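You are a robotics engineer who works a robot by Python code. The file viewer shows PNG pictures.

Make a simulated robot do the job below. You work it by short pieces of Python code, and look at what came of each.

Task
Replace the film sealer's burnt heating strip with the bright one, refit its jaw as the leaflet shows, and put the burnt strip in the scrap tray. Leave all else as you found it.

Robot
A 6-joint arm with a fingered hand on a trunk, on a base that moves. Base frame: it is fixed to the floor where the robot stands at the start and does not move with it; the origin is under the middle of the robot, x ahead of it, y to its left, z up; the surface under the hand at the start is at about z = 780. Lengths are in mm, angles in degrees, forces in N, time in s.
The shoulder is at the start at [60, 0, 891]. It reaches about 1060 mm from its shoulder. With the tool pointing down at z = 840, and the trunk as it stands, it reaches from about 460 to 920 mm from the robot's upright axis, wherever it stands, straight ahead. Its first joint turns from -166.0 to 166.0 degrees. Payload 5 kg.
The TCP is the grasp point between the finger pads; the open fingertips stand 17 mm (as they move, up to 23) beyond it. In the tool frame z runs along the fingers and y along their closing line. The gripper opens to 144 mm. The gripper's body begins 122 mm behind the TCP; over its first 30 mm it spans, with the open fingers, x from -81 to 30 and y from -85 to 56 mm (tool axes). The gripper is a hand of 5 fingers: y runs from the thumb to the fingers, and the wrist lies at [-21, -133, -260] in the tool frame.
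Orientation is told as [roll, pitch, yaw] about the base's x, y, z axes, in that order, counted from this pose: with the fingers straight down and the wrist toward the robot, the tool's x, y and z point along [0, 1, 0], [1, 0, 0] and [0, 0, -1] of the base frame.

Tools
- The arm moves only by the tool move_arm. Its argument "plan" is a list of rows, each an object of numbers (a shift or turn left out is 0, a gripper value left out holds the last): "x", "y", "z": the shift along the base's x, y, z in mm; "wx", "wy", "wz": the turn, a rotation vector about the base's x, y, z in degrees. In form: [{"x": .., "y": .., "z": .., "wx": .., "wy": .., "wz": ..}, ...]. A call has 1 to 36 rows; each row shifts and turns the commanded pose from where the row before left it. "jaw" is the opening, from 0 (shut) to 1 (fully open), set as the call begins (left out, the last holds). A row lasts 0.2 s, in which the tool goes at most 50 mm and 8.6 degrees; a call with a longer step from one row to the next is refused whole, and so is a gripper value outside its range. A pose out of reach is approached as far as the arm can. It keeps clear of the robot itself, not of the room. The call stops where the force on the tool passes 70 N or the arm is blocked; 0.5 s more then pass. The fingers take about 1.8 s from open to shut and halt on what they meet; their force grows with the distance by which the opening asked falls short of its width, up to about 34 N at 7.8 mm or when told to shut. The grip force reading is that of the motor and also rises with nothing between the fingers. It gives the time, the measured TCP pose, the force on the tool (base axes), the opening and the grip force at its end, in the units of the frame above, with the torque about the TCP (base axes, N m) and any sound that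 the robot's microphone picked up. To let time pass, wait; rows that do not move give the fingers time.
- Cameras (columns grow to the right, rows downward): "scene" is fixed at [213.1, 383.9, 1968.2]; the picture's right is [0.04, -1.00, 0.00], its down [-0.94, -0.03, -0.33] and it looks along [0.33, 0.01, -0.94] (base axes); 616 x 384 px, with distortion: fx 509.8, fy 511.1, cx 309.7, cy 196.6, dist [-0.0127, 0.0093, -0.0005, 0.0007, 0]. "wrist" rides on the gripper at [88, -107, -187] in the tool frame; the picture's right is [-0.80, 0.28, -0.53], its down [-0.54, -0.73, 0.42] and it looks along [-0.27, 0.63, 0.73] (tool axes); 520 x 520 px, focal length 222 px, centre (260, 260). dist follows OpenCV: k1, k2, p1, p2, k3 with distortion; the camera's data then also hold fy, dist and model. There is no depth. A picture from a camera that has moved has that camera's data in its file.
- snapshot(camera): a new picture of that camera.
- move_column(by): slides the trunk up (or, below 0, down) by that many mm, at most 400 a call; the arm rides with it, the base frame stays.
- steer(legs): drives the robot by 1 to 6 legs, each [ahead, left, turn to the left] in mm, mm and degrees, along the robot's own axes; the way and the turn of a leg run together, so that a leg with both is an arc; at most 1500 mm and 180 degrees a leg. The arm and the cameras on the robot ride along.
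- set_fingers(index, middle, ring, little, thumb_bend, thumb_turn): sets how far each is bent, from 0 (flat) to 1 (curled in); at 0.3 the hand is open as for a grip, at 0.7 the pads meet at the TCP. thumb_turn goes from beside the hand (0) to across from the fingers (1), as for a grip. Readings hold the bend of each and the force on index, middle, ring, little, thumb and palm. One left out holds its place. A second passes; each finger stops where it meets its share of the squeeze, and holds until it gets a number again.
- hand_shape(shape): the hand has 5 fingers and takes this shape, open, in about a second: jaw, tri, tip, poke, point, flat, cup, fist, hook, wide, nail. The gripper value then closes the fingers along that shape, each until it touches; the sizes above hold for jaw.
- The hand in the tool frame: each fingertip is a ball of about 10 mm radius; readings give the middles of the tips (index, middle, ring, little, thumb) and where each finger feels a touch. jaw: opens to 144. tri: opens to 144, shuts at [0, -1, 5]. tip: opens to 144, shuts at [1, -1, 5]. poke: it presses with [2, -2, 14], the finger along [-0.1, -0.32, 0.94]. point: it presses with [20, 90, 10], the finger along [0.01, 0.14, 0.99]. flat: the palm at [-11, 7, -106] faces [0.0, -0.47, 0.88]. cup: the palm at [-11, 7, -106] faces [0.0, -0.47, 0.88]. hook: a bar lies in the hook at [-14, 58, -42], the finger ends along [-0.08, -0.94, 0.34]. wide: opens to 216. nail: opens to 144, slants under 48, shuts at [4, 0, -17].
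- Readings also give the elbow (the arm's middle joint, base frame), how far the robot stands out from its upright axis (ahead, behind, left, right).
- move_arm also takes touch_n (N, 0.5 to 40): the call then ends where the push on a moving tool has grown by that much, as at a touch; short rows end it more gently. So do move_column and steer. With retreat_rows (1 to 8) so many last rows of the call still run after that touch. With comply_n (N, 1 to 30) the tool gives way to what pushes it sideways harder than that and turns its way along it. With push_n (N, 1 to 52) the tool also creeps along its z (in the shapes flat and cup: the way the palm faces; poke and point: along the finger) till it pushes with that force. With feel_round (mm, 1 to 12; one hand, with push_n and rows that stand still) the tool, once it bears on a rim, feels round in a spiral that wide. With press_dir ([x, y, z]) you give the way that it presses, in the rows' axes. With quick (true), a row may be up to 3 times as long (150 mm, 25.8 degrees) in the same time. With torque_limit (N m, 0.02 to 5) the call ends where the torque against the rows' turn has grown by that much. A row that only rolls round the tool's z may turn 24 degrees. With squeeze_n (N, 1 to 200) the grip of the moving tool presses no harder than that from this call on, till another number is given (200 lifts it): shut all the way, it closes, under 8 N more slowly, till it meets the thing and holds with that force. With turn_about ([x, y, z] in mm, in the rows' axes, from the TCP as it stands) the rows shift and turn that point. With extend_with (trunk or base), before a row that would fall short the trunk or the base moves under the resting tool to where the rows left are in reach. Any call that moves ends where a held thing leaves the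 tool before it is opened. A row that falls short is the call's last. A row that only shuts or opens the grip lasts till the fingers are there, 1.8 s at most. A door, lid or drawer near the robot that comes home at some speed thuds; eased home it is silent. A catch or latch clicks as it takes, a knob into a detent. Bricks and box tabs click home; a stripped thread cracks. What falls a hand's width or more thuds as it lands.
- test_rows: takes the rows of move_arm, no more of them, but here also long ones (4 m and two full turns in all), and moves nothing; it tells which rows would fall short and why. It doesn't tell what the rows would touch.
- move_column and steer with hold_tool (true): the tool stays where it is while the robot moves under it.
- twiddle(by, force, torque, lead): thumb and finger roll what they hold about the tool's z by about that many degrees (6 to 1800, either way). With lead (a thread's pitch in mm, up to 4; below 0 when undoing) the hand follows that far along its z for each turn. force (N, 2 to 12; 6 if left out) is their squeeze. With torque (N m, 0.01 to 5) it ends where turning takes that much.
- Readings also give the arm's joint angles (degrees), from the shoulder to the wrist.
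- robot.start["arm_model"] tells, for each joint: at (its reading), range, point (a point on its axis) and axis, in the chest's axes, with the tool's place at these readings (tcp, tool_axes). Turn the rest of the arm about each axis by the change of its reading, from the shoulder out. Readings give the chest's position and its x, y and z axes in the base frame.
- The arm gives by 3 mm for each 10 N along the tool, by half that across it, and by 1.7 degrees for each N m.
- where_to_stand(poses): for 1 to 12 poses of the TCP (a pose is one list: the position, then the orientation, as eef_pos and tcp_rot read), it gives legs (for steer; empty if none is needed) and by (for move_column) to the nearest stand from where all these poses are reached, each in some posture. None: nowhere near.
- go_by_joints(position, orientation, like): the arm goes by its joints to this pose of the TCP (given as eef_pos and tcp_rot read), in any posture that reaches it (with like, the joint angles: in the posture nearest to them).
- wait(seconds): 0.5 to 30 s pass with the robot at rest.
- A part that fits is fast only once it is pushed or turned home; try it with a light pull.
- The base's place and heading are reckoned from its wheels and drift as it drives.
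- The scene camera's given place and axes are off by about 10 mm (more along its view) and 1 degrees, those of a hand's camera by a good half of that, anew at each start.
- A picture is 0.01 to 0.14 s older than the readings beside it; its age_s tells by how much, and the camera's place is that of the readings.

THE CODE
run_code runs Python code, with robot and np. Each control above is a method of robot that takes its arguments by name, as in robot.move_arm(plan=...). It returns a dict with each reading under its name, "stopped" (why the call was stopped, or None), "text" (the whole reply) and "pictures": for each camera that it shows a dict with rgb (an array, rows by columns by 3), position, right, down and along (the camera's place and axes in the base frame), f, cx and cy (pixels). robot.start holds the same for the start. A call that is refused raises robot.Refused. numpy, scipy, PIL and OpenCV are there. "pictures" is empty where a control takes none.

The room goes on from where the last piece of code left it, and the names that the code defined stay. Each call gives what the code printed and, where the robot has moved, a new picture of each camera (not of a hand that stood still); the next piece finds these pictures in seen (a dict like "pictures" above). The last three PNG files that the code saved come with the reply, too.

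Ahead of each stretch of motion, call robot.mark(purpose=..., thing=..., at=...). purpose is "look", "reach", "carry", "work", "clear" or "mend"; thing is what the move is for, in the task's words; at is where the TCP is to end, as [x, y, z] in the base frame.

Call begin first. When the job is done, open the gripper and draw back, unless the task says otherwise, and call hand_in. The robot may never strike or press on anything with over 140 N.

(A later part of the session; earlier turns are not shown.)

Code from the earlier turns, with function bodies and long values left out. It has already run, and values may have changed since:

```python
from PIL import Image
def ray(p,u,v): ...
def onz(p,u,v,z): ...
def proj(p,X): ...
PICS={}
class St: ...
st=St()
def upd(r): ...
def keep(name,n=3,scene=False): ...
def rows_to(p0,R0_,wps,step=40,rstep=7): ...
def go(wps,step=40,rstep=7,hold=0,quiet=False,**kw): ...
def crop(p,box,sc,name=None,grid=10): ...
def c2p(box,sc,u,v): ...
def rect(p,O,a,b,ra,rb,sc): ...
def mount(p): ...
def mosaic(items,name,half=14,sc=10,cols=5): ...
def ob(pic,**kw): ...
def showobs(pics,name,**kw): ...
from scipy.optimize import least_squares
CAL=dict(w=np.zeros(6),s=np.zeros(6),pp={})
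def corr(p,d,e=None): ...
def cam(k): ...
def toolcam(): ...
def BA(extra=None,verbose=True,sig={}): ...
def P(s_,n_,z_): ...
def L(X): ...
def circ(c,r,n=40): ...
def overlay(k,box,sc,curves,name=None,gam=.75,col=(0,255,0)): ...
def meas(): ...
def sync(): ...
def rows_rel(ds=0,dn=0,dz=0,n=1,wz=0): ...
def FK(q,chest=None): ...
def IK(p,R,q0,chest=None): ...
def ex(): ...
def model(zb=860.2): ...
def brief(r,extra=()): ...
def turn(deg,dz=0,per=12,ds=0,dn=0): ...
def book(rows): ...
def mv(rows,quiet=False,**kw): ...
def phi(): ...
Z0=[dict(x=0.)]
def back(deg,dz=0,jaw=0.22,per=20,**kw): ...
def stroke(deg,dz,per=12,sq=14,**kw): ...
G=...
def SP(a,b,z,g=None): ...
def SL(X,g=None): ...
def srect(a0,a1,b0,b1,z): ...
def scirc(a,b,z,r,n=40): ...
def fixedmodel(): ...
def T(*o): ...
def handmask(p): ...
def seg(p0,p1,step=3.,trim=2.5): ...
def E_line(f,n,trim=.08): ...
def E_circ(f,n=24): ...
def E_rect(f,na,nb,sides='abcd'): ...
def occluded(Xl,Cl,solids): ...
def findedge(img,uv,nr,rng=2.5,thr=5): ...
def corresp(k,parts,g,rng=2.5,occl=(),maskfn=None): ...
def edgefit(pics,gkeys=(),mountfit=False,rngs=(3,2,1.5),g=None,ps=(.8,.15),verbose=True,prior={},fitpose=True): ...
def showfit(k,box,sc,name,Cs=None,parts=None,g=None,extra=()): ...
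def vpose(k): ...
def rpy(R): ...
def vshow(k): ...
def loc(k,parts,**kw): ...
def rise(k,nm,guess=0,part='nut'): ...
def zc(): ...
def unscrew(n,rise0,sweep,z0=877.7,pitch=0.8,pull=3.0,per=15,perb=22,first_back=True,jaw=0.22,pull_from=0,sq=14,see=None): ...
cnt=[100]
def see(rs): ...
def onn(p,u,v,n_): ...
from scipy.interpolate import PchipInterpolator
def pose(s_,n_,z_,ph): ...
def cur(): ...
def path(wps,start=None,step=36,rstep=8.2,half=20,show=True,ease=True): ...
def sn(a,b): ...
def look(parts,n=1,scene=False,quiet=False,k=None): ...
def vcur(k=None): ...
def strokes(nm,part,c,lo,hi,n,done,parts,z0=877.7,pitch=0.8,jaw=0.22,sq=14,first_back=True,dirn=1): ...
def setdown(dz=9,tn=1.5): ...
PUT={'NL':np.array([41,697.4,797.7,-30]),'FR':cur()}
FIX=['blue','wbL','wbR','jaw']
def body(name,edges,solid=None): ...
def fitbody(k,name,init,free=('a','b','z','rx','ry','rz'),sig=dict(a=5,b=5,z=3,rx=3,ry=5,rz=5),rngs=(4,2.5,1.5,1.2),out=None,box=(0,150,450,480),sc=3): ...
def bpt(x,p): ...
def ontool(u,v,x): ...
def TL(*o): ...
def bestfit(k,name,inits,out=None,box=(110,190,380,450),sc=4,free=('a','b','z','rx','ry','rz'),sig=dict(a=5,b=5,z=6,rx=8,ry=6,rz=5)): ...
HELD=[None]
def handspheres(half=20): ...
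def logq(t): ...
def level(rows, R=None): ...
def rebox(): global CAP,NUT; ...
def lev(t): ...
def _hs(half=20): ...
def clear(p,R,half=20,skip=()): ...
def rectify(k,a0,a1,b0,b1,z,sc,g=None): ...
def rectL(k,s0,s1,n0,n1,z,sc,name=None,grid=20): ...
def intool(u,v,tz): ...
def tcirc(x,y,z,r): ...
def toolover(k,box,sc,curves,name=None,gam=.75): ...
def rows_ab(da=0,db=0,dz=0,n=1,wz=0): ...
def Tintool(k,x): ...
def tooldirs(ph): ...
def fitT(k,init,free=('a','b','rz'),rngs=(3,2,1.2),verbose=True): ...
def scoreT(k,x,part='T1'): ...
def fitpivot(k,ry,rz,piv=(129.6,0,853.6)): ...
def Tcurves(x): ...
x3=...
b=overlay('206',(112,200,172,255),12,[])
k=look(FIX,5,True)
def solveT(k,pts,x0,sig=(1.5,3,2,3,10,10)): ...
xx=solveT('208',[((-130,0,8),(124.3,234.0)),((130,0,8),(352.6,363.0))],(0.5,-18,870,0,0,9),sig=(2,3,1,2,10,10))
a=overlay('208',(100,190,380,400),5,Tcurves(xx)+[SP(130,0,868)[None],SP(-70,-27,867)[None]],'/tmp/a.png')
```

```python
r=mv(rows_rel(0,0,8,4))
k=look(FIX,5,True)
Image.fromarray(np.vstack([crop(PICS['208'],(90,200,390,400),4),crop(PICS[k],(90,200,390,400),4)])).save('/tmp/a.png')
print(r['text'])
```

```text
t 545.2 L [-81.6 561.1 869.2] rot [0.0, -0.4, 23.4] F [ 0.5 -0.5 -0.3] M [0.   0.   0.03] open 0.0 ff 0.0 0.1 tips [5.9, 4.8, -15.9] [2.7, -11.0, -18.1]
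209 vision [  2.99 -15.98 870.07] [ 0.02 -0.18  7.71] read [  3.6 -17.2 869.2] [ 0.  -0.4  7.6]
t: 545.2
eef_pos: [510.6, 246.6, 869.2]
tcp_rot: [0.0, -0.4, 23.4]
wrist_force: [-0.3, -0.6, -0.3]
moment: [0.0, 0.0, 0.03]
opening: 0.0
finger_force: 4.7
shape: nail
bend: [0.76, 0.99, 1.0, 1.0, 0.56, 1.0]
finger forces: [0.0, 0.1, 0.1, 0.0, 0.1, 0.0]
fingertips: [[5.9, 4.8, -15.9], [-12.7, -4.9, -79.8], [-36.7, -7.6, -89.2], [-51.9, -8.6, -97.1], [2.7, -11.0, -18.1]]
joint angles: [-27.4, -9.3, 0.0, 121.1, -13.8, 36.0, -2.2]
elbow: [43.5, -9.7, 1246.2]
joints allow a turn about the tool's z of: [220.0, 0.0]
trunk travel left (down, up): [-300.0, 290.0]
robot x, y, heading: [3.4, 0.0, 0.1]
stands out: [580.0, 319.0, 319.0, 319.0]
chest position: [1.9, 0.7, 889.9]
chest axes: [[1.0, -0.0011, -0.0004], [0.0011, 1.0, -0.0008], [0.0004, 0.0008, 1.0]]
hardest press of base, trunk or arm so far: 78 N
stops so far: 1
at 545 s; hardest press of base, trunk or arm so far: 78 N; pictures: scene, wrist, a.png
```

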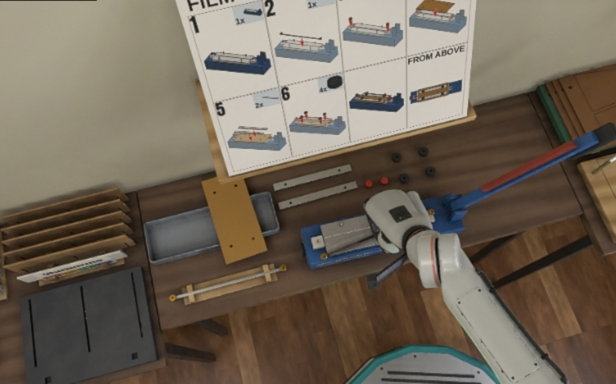

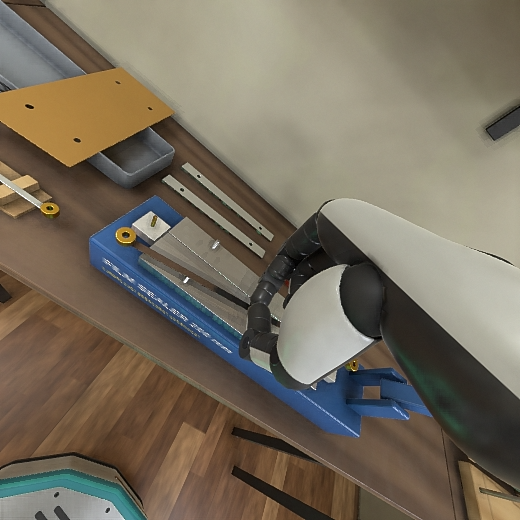

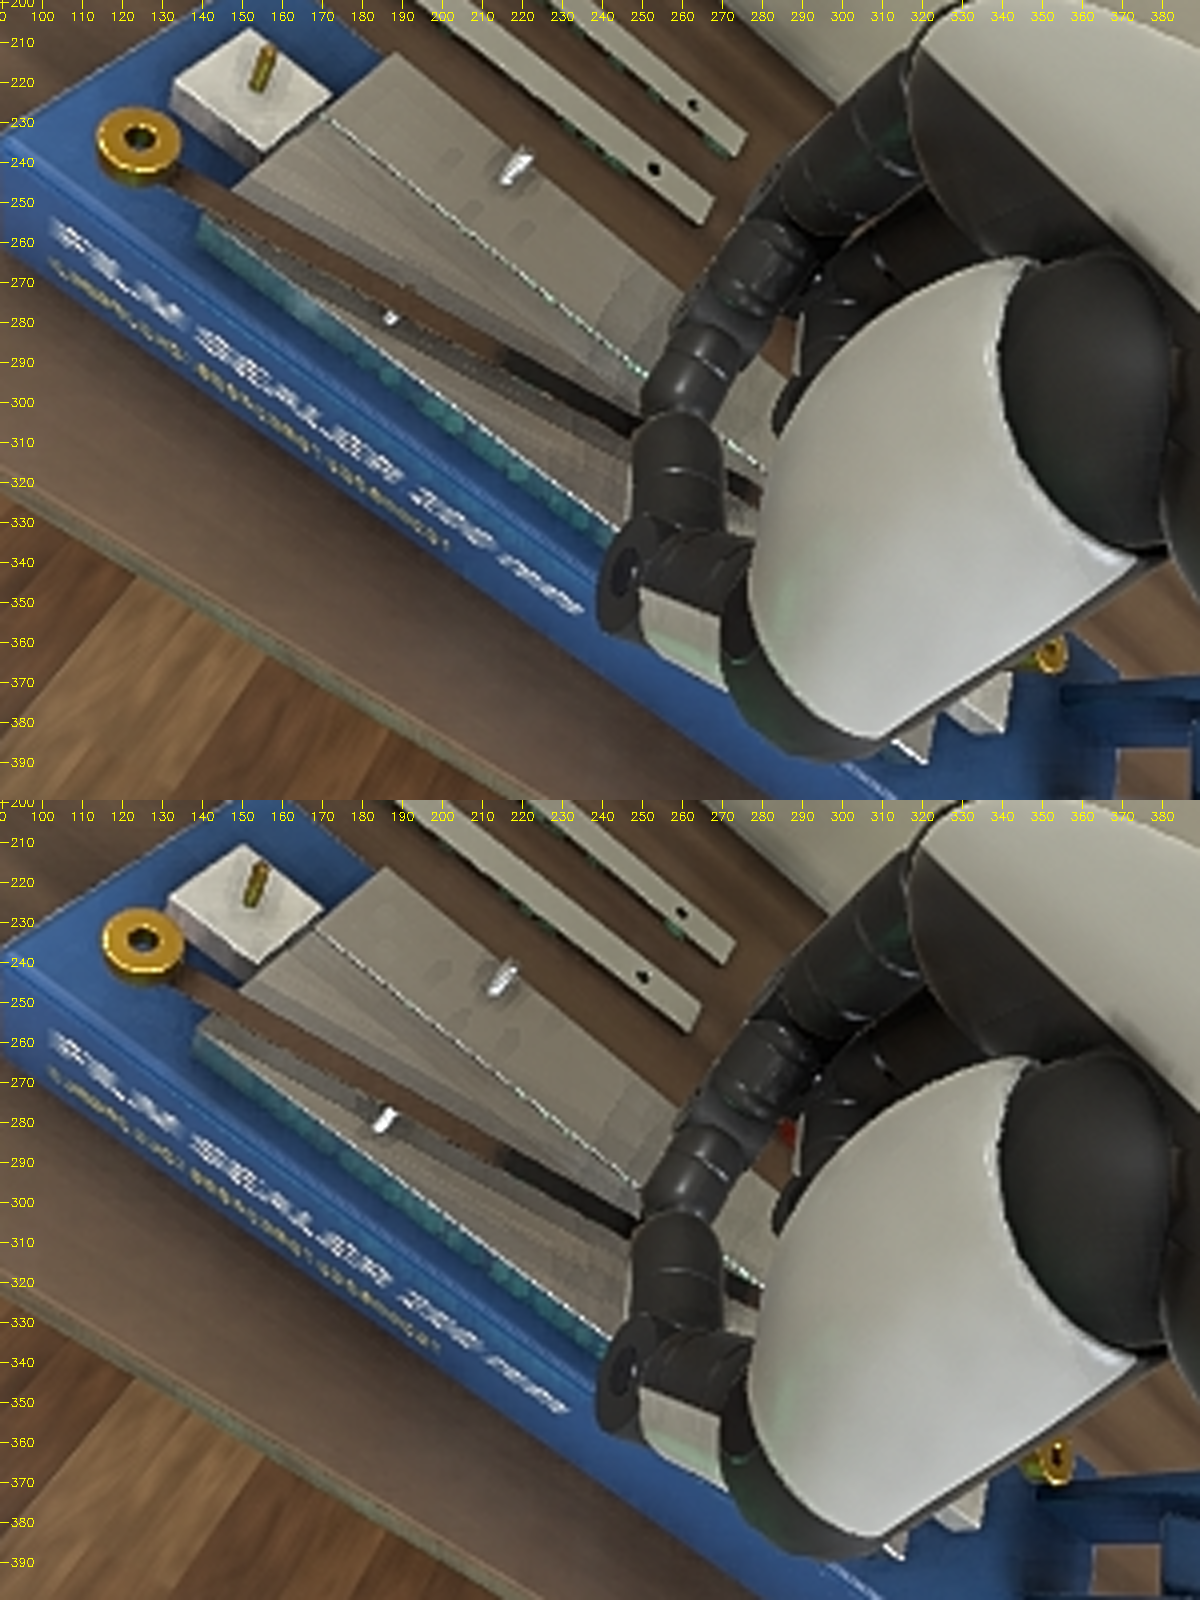

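```python
def t2s(k,xt):
    # strip pose given in tool frame (centre xyz, roll, pitch, yaw relative to hand) -> sealer frame
    p,R=vpose(k);c=SL(p+R@np.array(xt[:3]));v=vcur(k)
    return np.r_[c,xt[3],xt[4],v[3]-(G['rot']-0.25)+xt[5]]
def fitheld(k,xt,out=None,sig=dict(a=2,b=2,z=.8,rx=15,ry=2,rz=2),rngs=(3,2,1.5,1.2),box=(100,190,380,400)):
    x=fitbody(k,'T',t2s(k,xt),sig=sig,rngs=rngs)
    Q=Tintool(k,x);d=Q[2]-Q[0]
    xt=np.r_[Q[1],x[3],np.degrees(np.arctan2(d[2],260)),np.degrees(np.arctan2(d[1],260))]
    print('in tool',xt.round(2),'ends (sealer)',bpt(x,[-130,0,0]).round(1),bpt(x,[130,0,0]).round(1))
    if out: overlay(k,box,5,Tcurves(x),out)
    return xt,x
xt,x=fitheld('209',(4,-3.5,-8.3,10,-1.6,1.5),'/tmp/a.png')
r=mv(rows_rel(0,0,3,3)+Z0,jaw=0,squeeze_n=12)
k=look(FIX,5)
xt2,x=fitheld(k,xt,'/tmp/b.png')
```

```text
{'Ta': (np.float64(0.36), np.float64(0.39)), 'Tb': (np.float64(-19.61), np.float64(0.46)), 'Tz': (np.float64(878.32), np.float64(0.77)), 'Trx': (np.float64(7.85), np.float64(1.66)), 'Try': (np.float64(-0.99), np.float64(0.77)), 'Trz': (np.float64(9.19), np.float64(0.49))}
209 n 88 mad 0.14 [ 0.03 -0.32 -0.07 -0.05  0.08  0.05]
in tool [ 3.1  -3.22 -8.26  7.85 -1.01  1.49] ends (sealer) [-127.9  -40.4  876.1] [128.7   1.2 880.6]
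t 546.1 L [-83.2 560.9 872.1] rot [0.0, -0.3, 23.4] F [-0.2  0.7  0.2] M [0.   0.01 0.  ] open 0.0 ff 0.0 0.0 tips [5.9, 4.8, -15.9] [2.7, -11.0, -18.1]
210 vision [  2.32 -15.92 872.2 ] [ 0.01 -0.08  7.71] read [  2.  -17.5 872.1] [ 0.  -0.3  7.6]
{'Ta': (np.float64(-0.26), np.float64(0.37)), 'Tb': (np.float64(-19.43), np.float64(0.46)), 'Tz': (np.float64(880.4), np.float64(0.77)), 'Trx': (np.float64(8.12), np.float64(1.64)), 'Try': (np.float64(-0.72), np.float64(0.76)), 'Trz': (np.float64(9.47), np.float64(0.48))}
210 n 88 mad 0.12 [-0.41  0.12 -0.21  0.    0.09  0.06]
in tool [ 3.03 -3.11 -8.2   8.12 -0.73  1.76] ends (sealer) [-128.5  -40.8  878.8] [128.   2. 882.]
at 546 s; hardest press of base, trunk or arm so far: 78 N; pictures: scene, wrist, a.png, b.png
```

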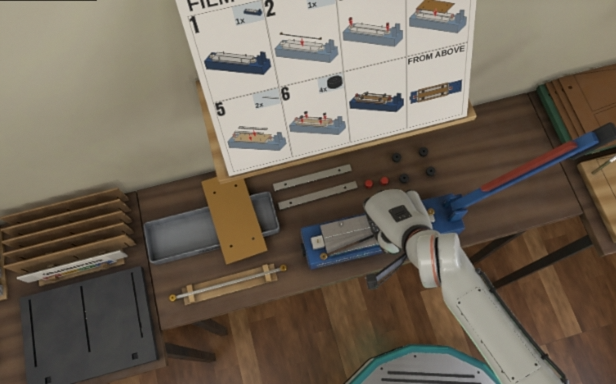

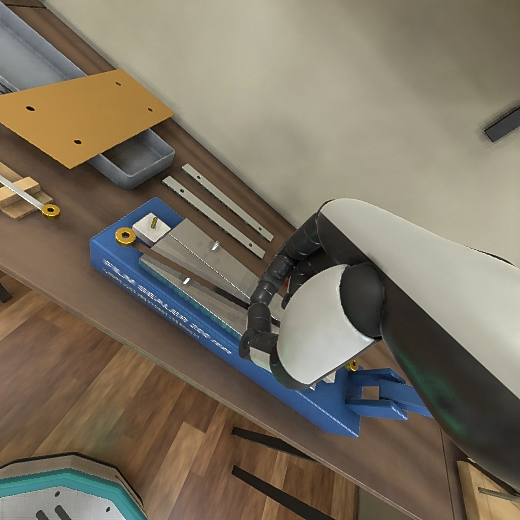

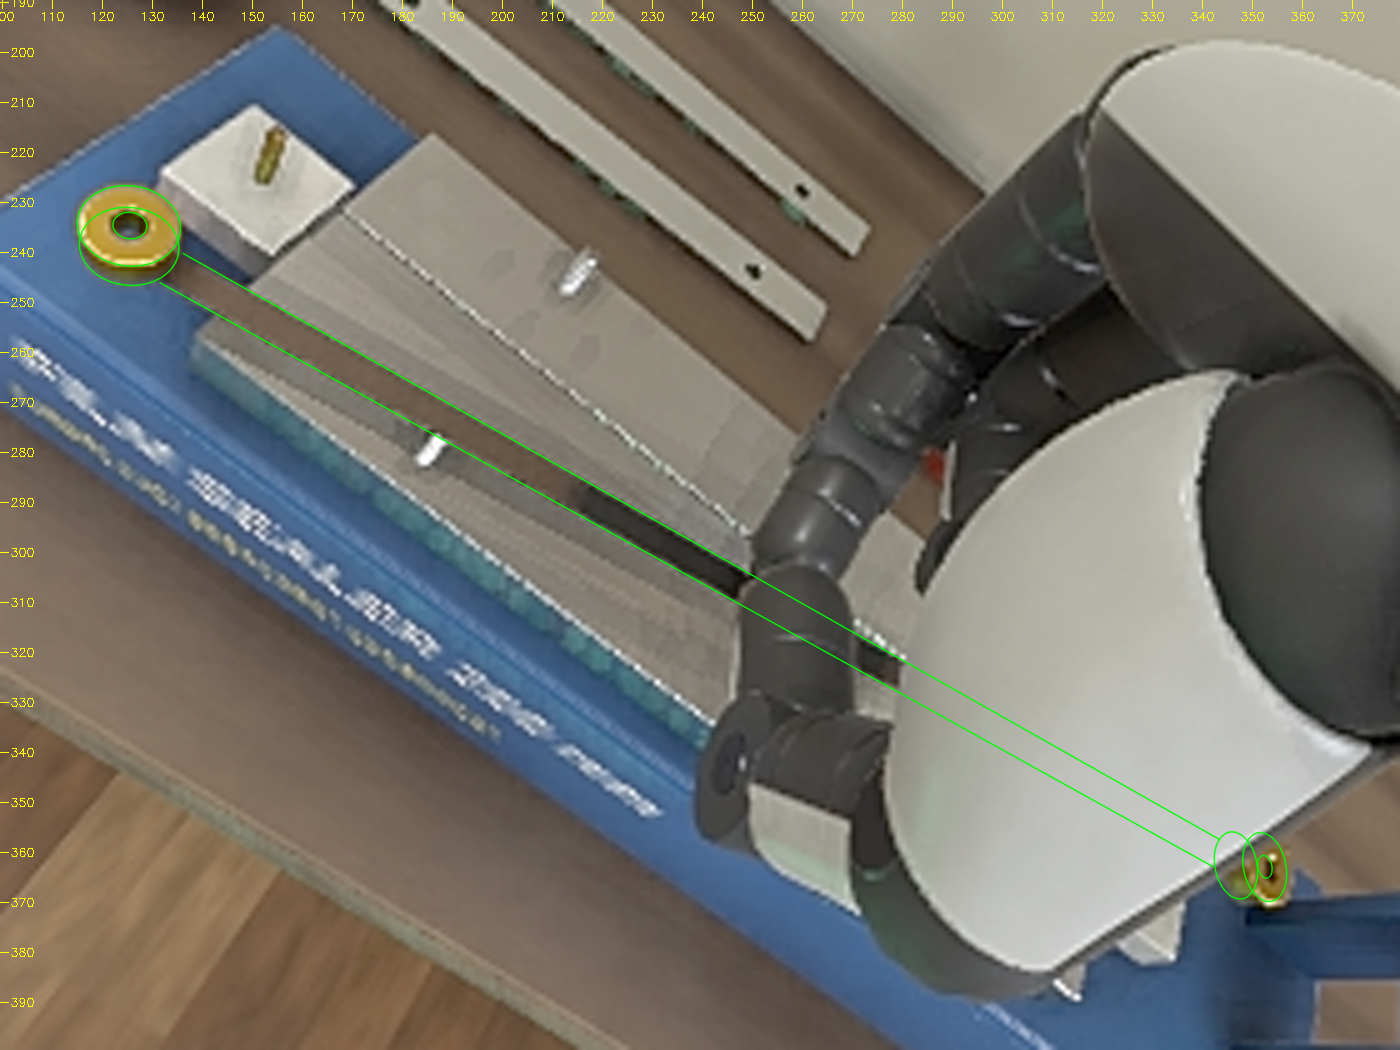

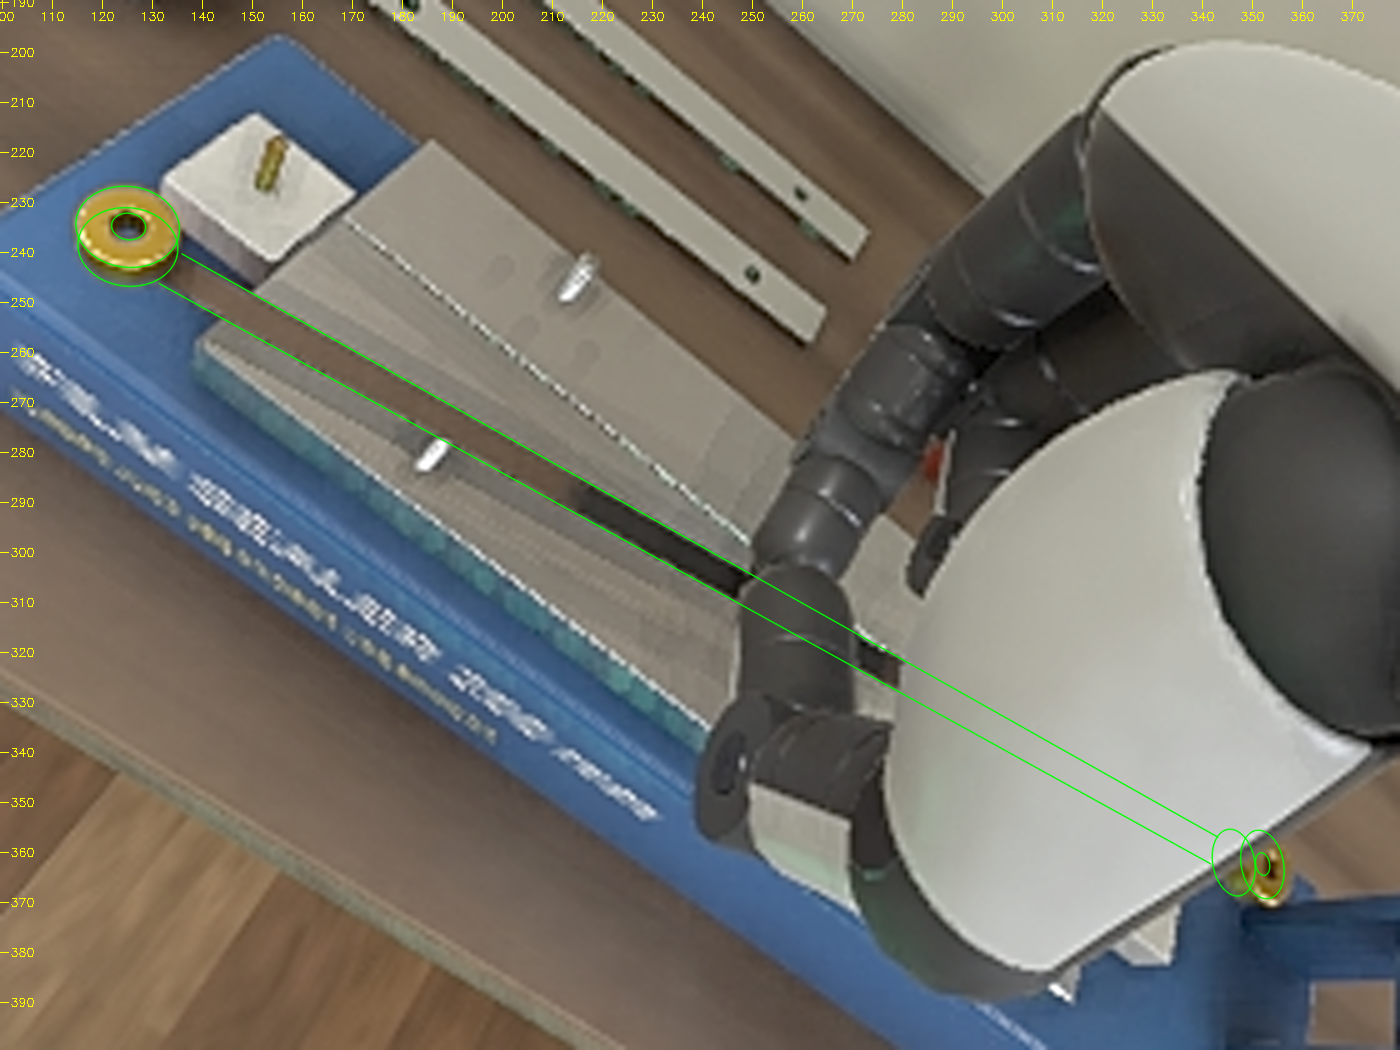

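```python
def smooth(wps,step=26,rstep=4,half=10,ramp=3,start=None,show=True,skip=()):
    W=np.array([cur() if start is None else start]+[list(w) for w in wps],float)
    d=np.maximum(np.linalg.norm(np.diff(W[:,:3],axis=0),axis=1)/step,np.abs(np.diff(W[:,3]))/rstep);u=np.r_[0,np.cumsum(np.maximum(d,1e-3))]
    f=PchipInterpolator(u,W);uu=np.linspace(0,u[-1],800);Q=f(uu)
    c=np.r_[0,np.cumsum(np.maximum(np.linalg.norm(np.diff(Q[:,:3],axis=0),axis=1)/step,np.abs(np.diff(Q[:,3]))/rstep))]
    n=int(np.ceil(c[-1]+ramp));i=np.arange(n);w=np.minimum(1,np.minimum(i+1,n-i)/(ramp+1))
    cc=np.r_[0,np.cumsum(w)]/w.sum()*c[-1];Q=f(np.interp(cc,c,uu));rows=[]
    for q in np.diff(Q,axis=0):
        v=P(*q[:3]);rows.append(dict(x=float(v[0]),y=float(v[1]),z=float(v[2]),wz=float(q[3])))
    if show:
        m={}
        for q in f(np.linspace(0,u[-1],80)):
            for k_,v in clear(*pose(*q),half,skip).items(): m[k_]=min(m.get(k_,1e9),v)
        print(len(rows),'rows; clearance',{k_:round(v) for k_,v in m.items() if v<40})
    return rows
STRIP=np.array([(x_,-3,-10,5) for x_ in np.arange(-115,125,20.)]+[(-127,-3,-12,9),(133,-3,-12,9)])
HELD[0]=STRIP
rows=smooth([(-95,561,886,6),(-200,568,890,9),(-320,590,878,20),(-440,648,848,43),(-515,696,828,61),(-525,702,814,63.5)])
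print(robot.test_rows(plan=rows)['text'])
```

```text
24 rows; clearance {'shelf': 21, 'brack': 38, 'wall': 16, 'base': 35, 'jaw': 20, 'posts': 32, 'trayN': 9, 'trayF': 9, 'left': 35, 'studs': 9, 'holder': 13, 'table': 37, 'sheet': 20, 'pinL': 18, 'pinR': 4, 'lever': 30}
every row is in reach
fingertips at the last pose, as now bent (base frame): [[507.0, 716.0, 831.0], [523.0, 704.0, 891.0], [546.0, 696.0, 901.0], [562.0, 693.0, 909.0], [507.0, 700.0, 833.0]]
at 546 s; hardest press of base, trunk or arm so far: 78 N; pictures: scene, wrist
```

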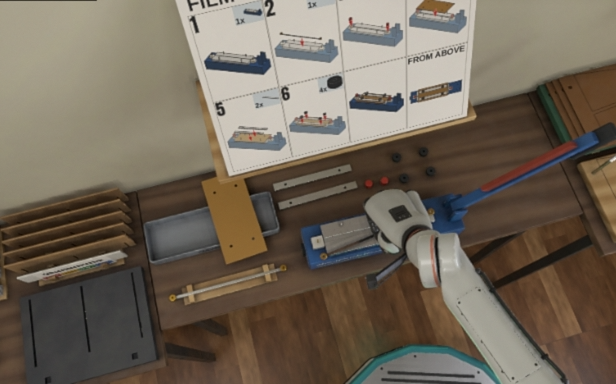

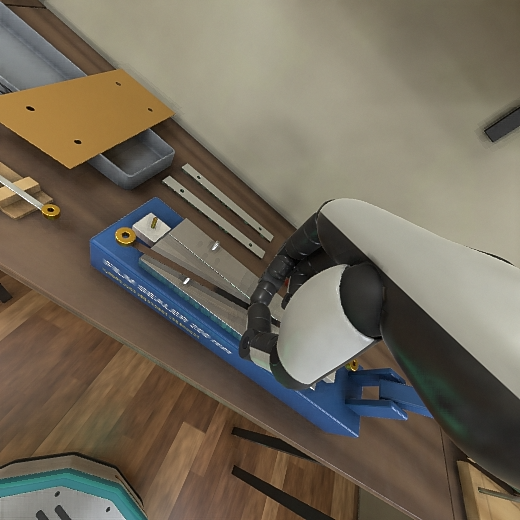

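```python
robot.mark(purpose='carry',thing='burnt heating strip',at=P(-525,702,802).round(1).tolist())
r=mv(rows)
cnt[0]+=1;k=str(cnt[0]);keep(k,4,True);PICS[k]['shape']='nail';CAL['pp'][k]=np.zeros(6);st.k=k
xt3,x=fitheld(k,xt2,'/tmp/b.png')
rectL('S'+k,-660,-260,500,860,815,3,'/tmp/c.png');
```

```text
t 552.1 L [-524.7  702.2  814.4] rot [0.1, -0.2, 81.0] F [-0.3  0.7 -0.3] M [0.04 0.01 0.  ] open 0.0 ff 0.0 0.0 tips [5.9, 4.8, -15.9] [2.7, -11.0, -18.1]
{'Ta': (np.float64(-442.34), np.float64(0.47)), 'Tb': (np.float64(106.49), np.float64(0.41)), 'Tz': (np.float64(823.05), np.float64(0.77)), 'Trx': (np.float64(8.42), np.float64(1.87)), 'Try': (np.float64(-1.53), np.float64(0.8)), 'Trz': (np.float64(66.78), np.float64(0.52))}
211 n 88 mad 0.22 [0. 0. 0. 0. 0. 0.]
in tool [ 3.71 -2.98 -8.09  8.42 -1.63  1.59] ends (sealer) [-493.6  -12.9  819.6] [-391.1  225.9  826.5]
at 552 s; hardest press of base, trunk or arm so far: 78 N; pictures: scene, wrist, b.png, c.png
```

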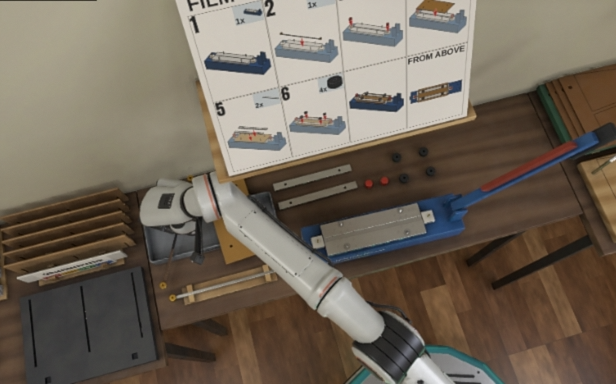

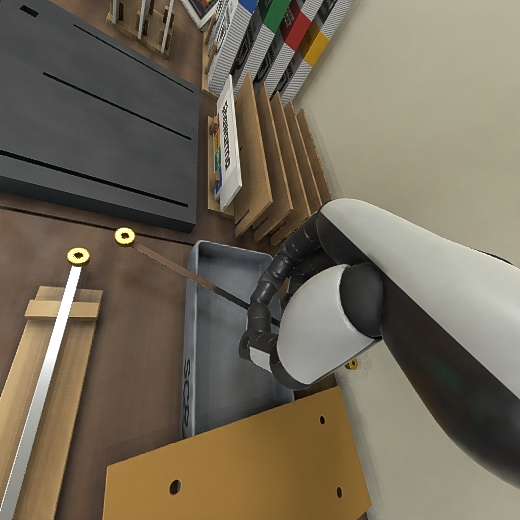

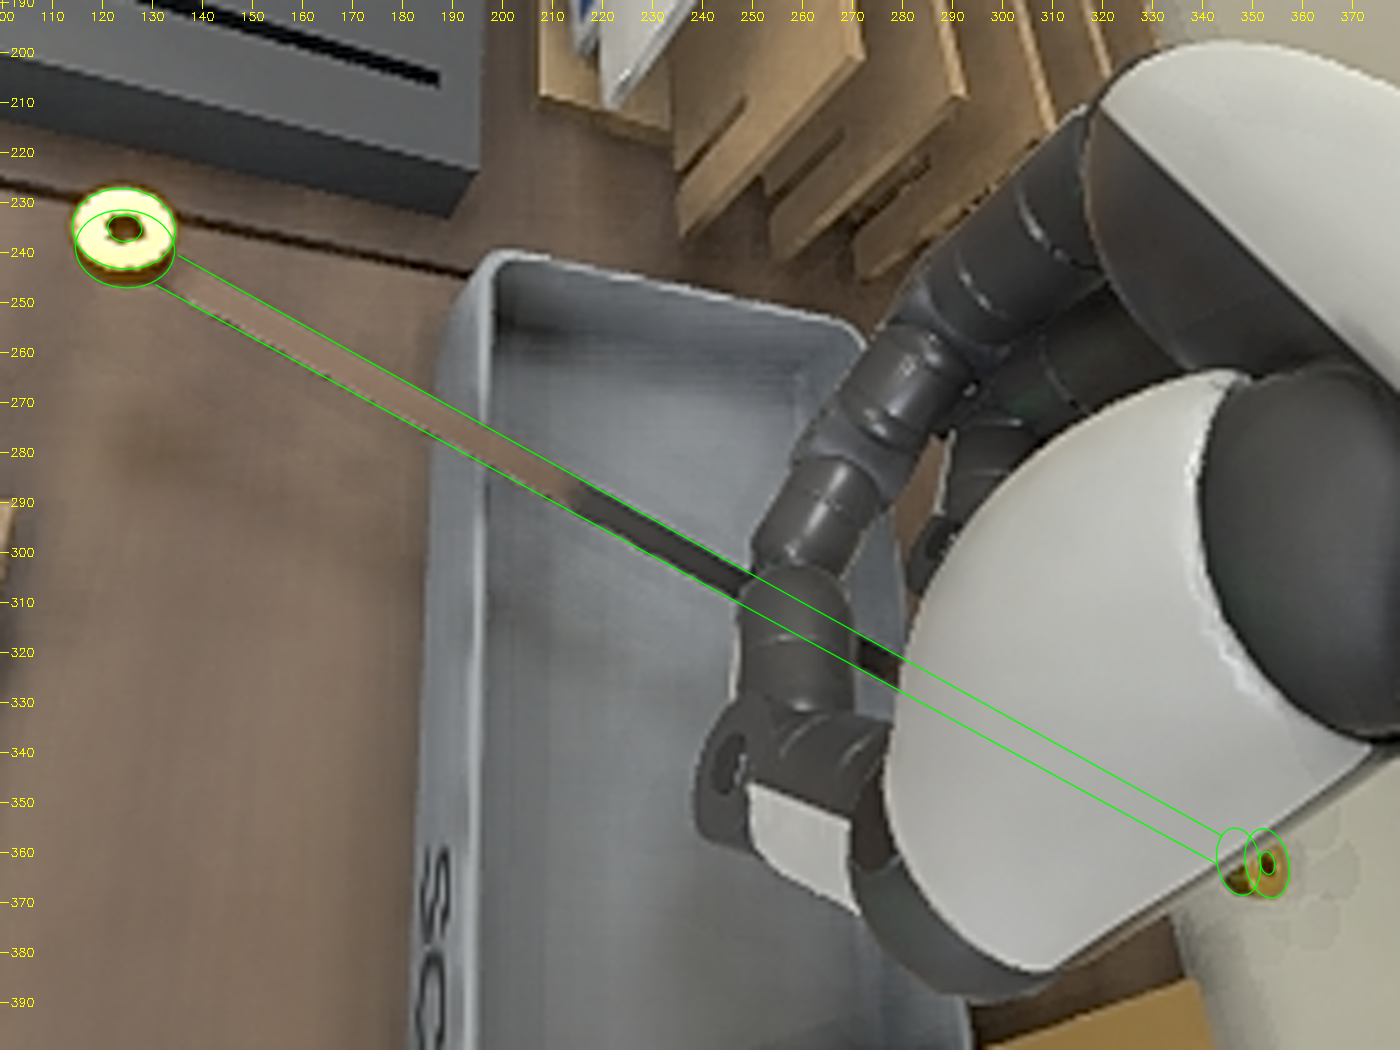

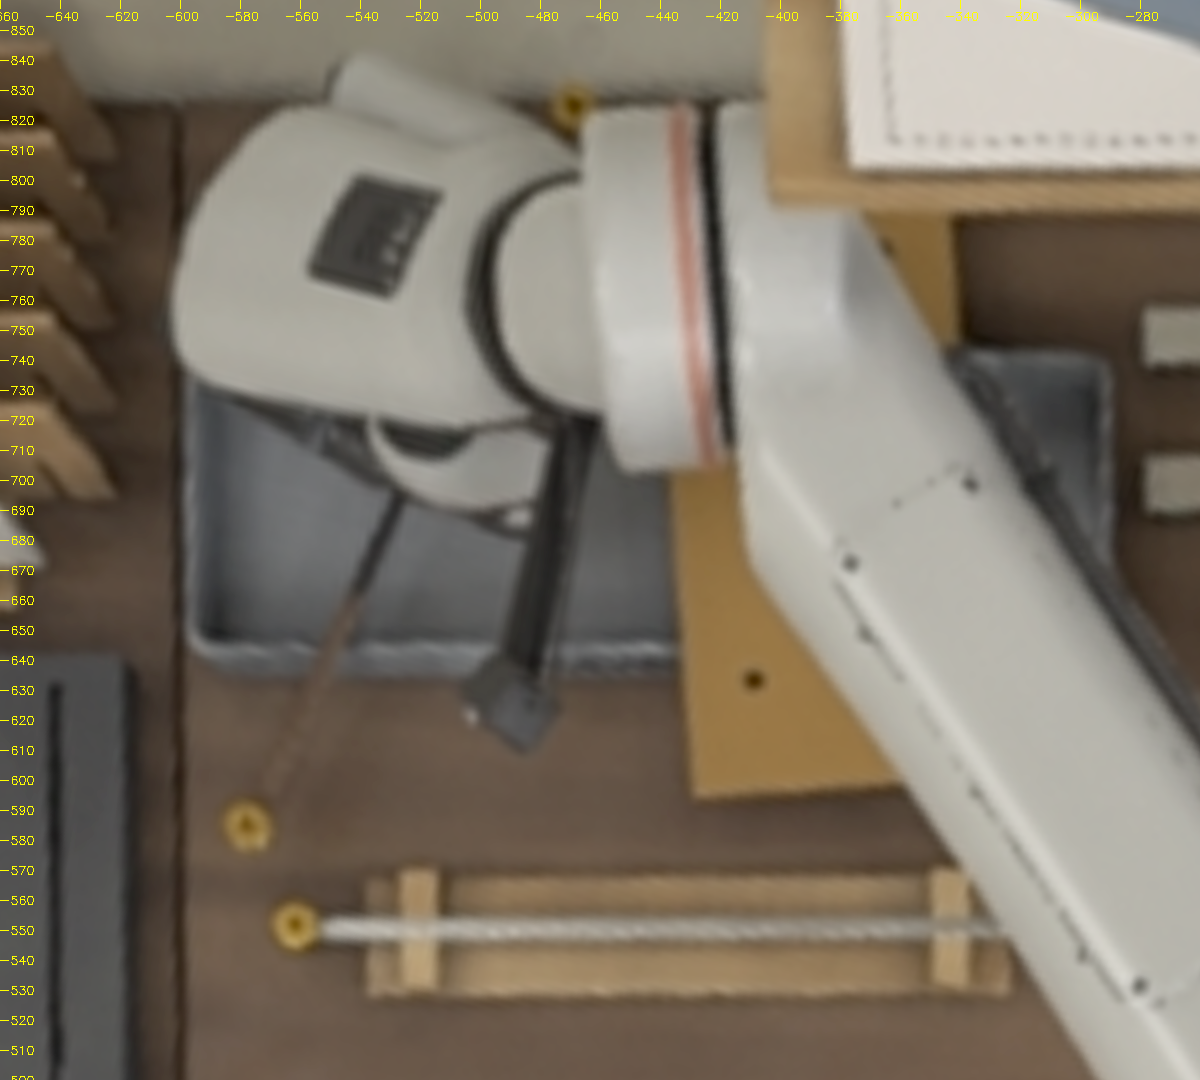

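```python
r=mv(rows_rel(0,-1,-6,1)+rows_rel(0,0,-5,2)+rows_rel(0,0,-2.6,2),touch_n=2)
def snapk(n=4,scene=True):
    cnt[0]+=1;k=str(cnt[0]);keep(k,n,scene);PICS[k]['shape']=st.r['shape'];CAL['pp'][k]=np.zeros(6);st.k=k;return k
k=snapk()
xt4,x=fitheld(k,(3.7,-3,-8.8,2,0,1.6),'/tmp/b.png')
```

```text
t 553.3 L [-523.2  702.1  802.3] rot [0.1, -0.2, 81.0] F [-0.5  0.6  0.5] M [-0.    0.02  0.  ] open 0.0 ff 0.0 0.1 tips [5.9, 4.8, -15.9] [2.7, -11.0, -18.1]
{'Ta': (np.float64(-442.96), np.float64(0.48)), 'Tb': (np.float64(105.98), np.float64(0.42)), 'Tz': (np.float64(810.41), np.float64(0.77)), 'Trx': (np.float64(7.76), np.float64(1.86)), 'Try': (np.float64(-1.59), np.float64(0.83)), 'Trz': (np.float64(66.61), np.float64(0.52))}
212 n 88 mad 0.23 [0. 0. 0. 0. 0. 0.]
in tool [ 3.76 -3.17 -8.6   7.76 -1.59  1.44] ends (sealer) [-494.5  -13.3  806.8] [-391.4  225.3  814. ]
at 553 s; hardest press of base, trunk or arm so far: 78 N; pictures: scene, wrist, b.png
```

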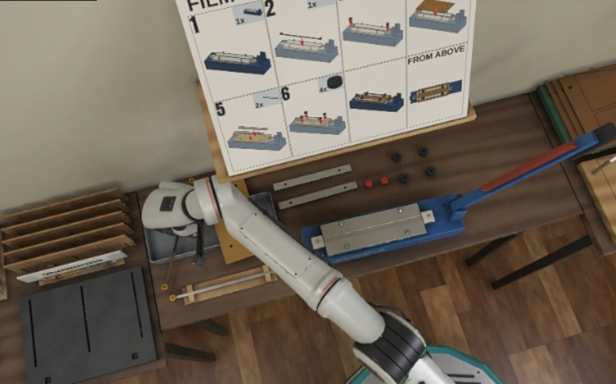

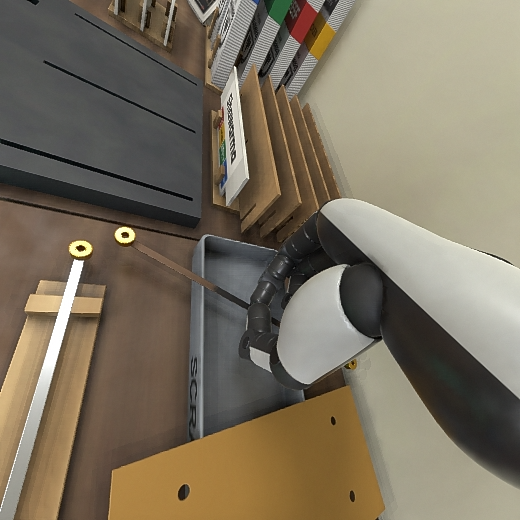

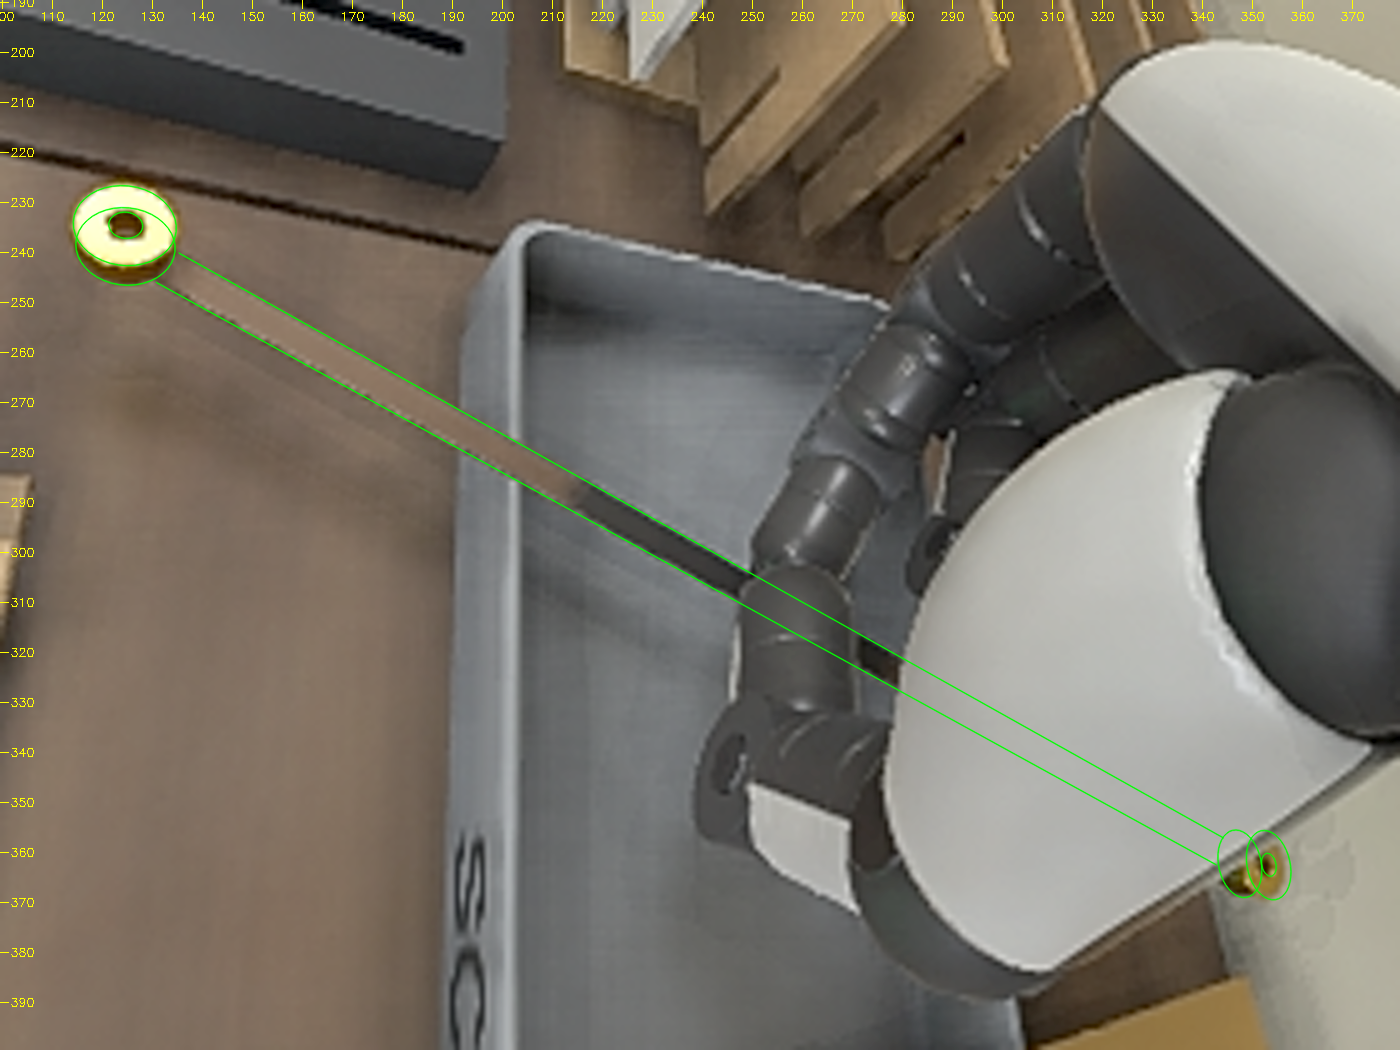

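```python
r=mv(rows_rel(0,0,-2.6,2),touch_n=2)
robot.mark(purpose='clear',thing='burnt heating strip',at=P(-520,698,825).round(1).tolist())
r=mv(Z0*2,jaw=0.12)
k=snapk()
HELD[0]=None
xt4,xB=fitheld(k,(3.7,-3,-9.5,0,0,1.6),'/tmp/b.png',sig=dict(a=2,b=2,z=1.5,rx=3,ry=.3,rz=2))
PUT['burnt']=(cur(),xt4)
# the bright strip
c=SL(P(-434,554.2,797.5));x0=np.r_[c,0,0,-G['rot']+0.3]
for ks in (['211','212',k],['187','188'],['176','199','200']):
    xN=fitbody(ks,'T',x0,free=('a','b','z','rz'),sig=dict(a=3,b=3,z=2,rz=1),rngs=(4,2.5,1.5,1.2));print(L(SP(*xN[:3])).round(2),xN[5]+G['rot'])
```

```text
t 554.4 L [-523.1  702.4  802. ] rot [0.2, -0.2, 81.0] F [ 1.1 -0.1  1.7] M [-0.02 -0.   -0.02] open 0.0 ff 0.1 5.6 tips [5.9, 4.8, -15.9] [3.0, -10.3, -19.6]
   STOP stopped in row 2: the force on the tool changed by as much as was asked; the commanded pose now lies on the row's line, as far along as the tool got
   + touch [None, None, None, None, [3.5, -3.1, -10.9]]
t 555.5 L [-524.   701.6  801.8] rot [0.1, -0.2, 81.0] F [-0.1  0.1  0.3] M [-0.01  0.01 -0.02] open 17.5 ff 0.0 0.0 tips [3.6, 20.0, -14.6] [2.7, -20.4, -17.8]
{'Ta': (np.float64(-441.69), np.float64(0.74)), 'Tb': (np.float64(107.07), np.float64(0.18)), 'Tz': (np.float64(810.89), np.float64(1.24)), 'Trx': (np.float64(-0.43), np.float64(1.47)), 'Try': (np.float64(-0.09), np.float64(0.29)), 'Trz': (np.float64(67.51), np.float64(0.22))}
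213 n 94 mad 0.22 [0. 0. 0. 0. 0. 0.]
in tool [ 3.48 -2.77 -8.46 -0.43 -0.1   2.28] ends (sealer) [-491.4  -13.   810.7] [-391.9  227.2  811.1]
{'Ta': (np.float64(-349.22), np.float64(0.57)), 'Tb': (np.float64(-34.62), np.float64(0.18)), 'Tz': (np.float64(797.51), np.float64(1.14)), 'Trz': (np.float64(2.01), np.float64(0.04))}
211 n 52 mad 0.87 [0. 0. 0. 0. 0. 0.]
212 n 96 mad 0.23 [0. 0. 0. 0. 0. 0.]
213 n 96 mad 0.21 [0. 0. 0. 0. 0. 0.]
[-434.8   554.42  797.51] 0.2754605632883318
{'Ta': (np.float64(-348.44), np.float64(3.0)), 'Tb': (np.float64(-34.04), np.float64(0.49)), 'Tz': (np.float64(797.37), np.float64(1.67)), 'Trz': (np.float64(2.04), np.float64(0.1))}
187 n 47 mad 0.05 [ 0.42  1.28  0.14  0.04 -0.04  0.02]
188 n 45 mad 0.08 [-0.1   0.06  0.68 -0.05 -0.02  0.  ]
[-434.    554.97  797.37] 0.30383537173105735
{'Ta': (np.float64(-347.51), np.float64(1.07)), 'Tb': (np.float64(-33.83), np.float64(0.31)), 'Tz': (np.float64(797.86), np.float64(0.73)), 'Trz': (np.float64(1.98), np.float64(0.04))}
176 n 138 mad 0.2 [-0.37  0.01 -1.47  0.07  0.14  0.03]
199 n 140 mad 0.1 [ 0.55 -0.58 -0.51  0.03  0.09  0.01]
200 n 140 mad 0.11 [-0.06  0.02 -0.95  0.05  0.12  0.01]
[-433.06  555.15  797.86] 0.24740051312137812
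at 556 s; hardest press of base, trunk or arm so far: 78 N; pictures: scene, wrist, b.png
```

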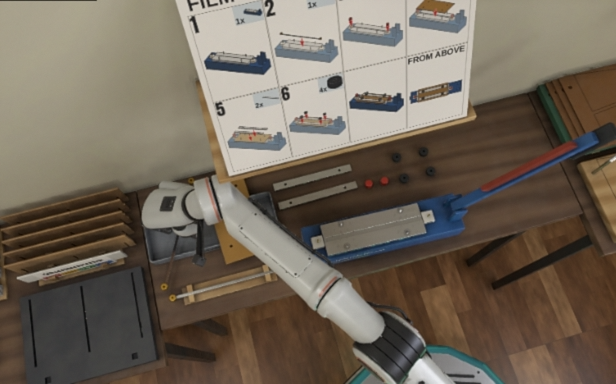

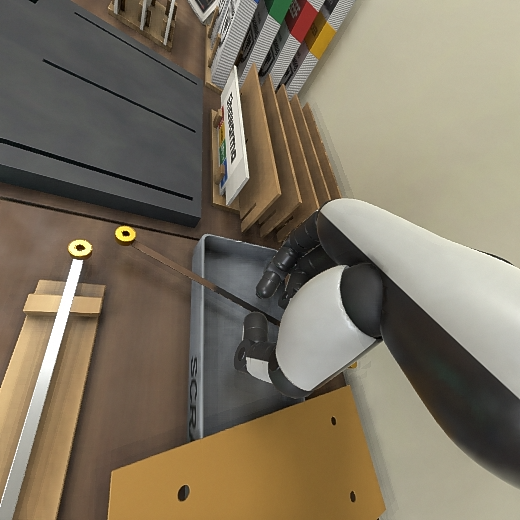

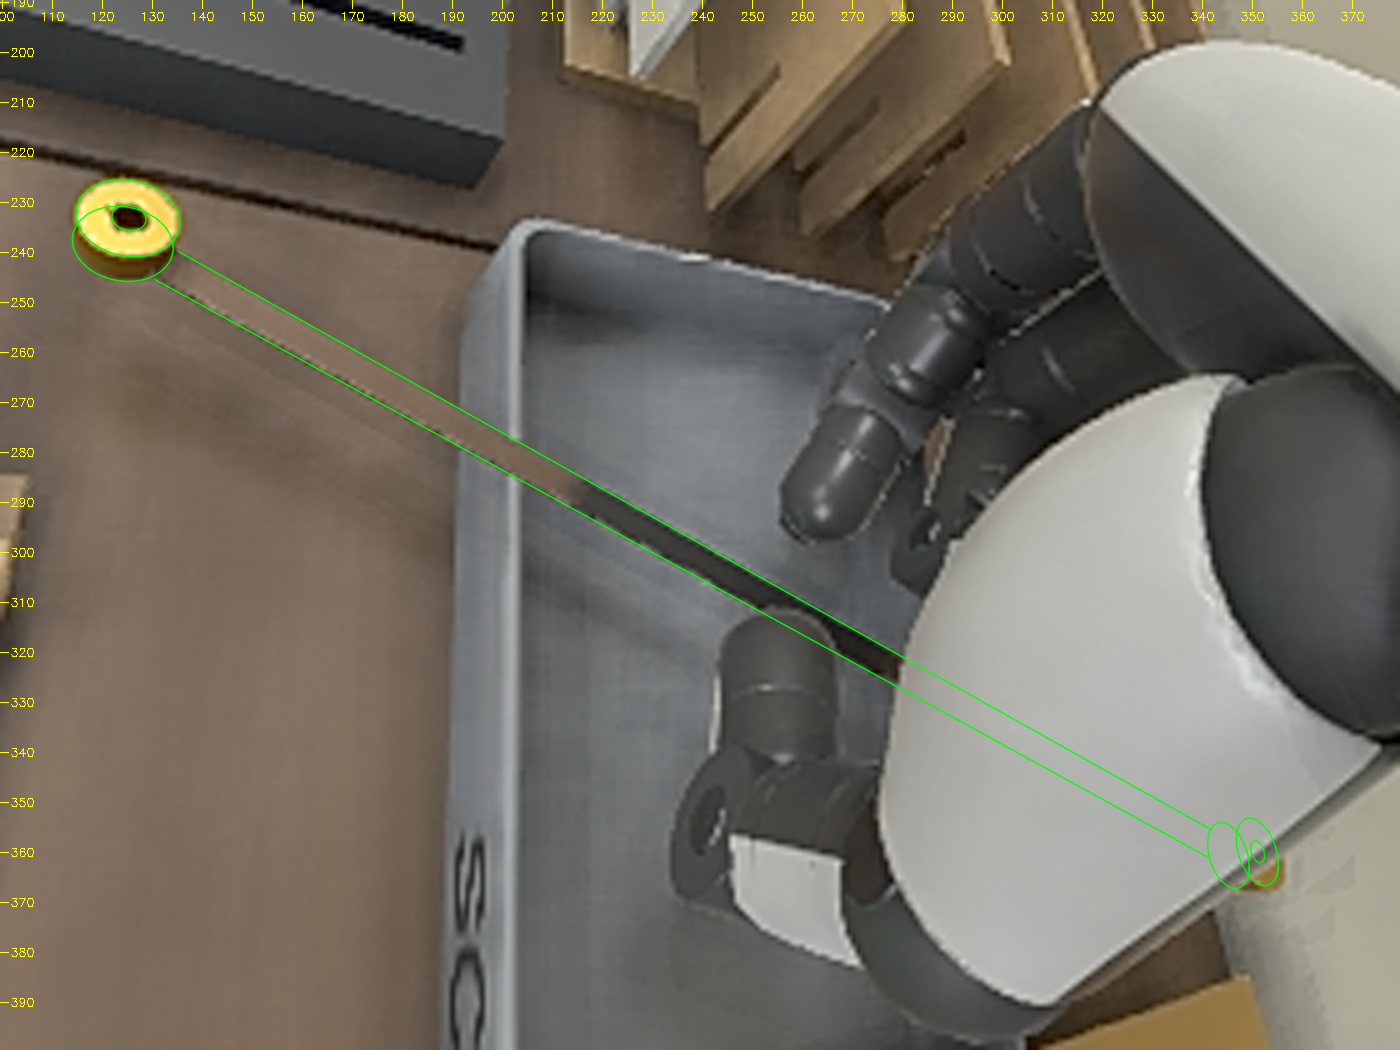

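```python
def ontx(u,v,tx_):
    o,d=ray(toolcam(),u,v);return o+d*(tx_-o[0])/d[0]
for uv in [(264.5,290),(270,278),(276,268),(283,258),(298,243),(305,235)]: print(uv,ontx(*uv,3.6).round(1))
for kk,uv in (('212',(111.5,469.5)),('213',(111.5,469.3)),('187',(47.5,218.3)),('199',(182.3,178.8))):
    print(kk,L(onz(cam(kk),*uv,811)).round(1))
mosaic([(kk,PICS[kk],*uv) for kk,uv in (('212',(111.5,469.5)),('213',(111.5,469.3)),('187',(47.5,218.3)),('199',(182.3,178.8)))],'/tmp/a.png',cols=4)
def tsph(c,r):
    tc=toolcam();d=np.array(c,float)-tc['position'];d/=np.linalg.norm(d);u=np.cross(d,[0,0,1]);u/=np.linalg.norm(u);w=np.cross(d,u);t=np.linspace(0,2*np.pi,40)[:,None]
    return c+r*(u*np.cos(t)+w*np.sin(t))
toolover('213',(225,205,335,315),10,[tsph(np.array(c),r_) for c,r_ in [((3.6,20,-15),9),((3.6,38,-23),9),((3.6,47,-52),10)]],'/tmp/b.png');
```

```text
(264.5, 290) [  3.6  18.6 -16.3]
(270, 278) [  3.6  32.7 -19.9]
(276, 268) [  3.6  43.4 -26.2]
(283, 258) [  3.6  53.  -34.8]
(298, 243) [  3.6  61.2 -56.5]
(305, 235) [  3.6  66.6 -65.5]
212 [-431.1  594.9  811. ]
213 [-429.3  595.6  811. ]
187 [-427.8  597.3  811. ]
199 [-428.5  598.2  811. ]
at 556 s; hardest press of base, trunk or arm so far: 78 N; pictures: a.png, b.png
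```

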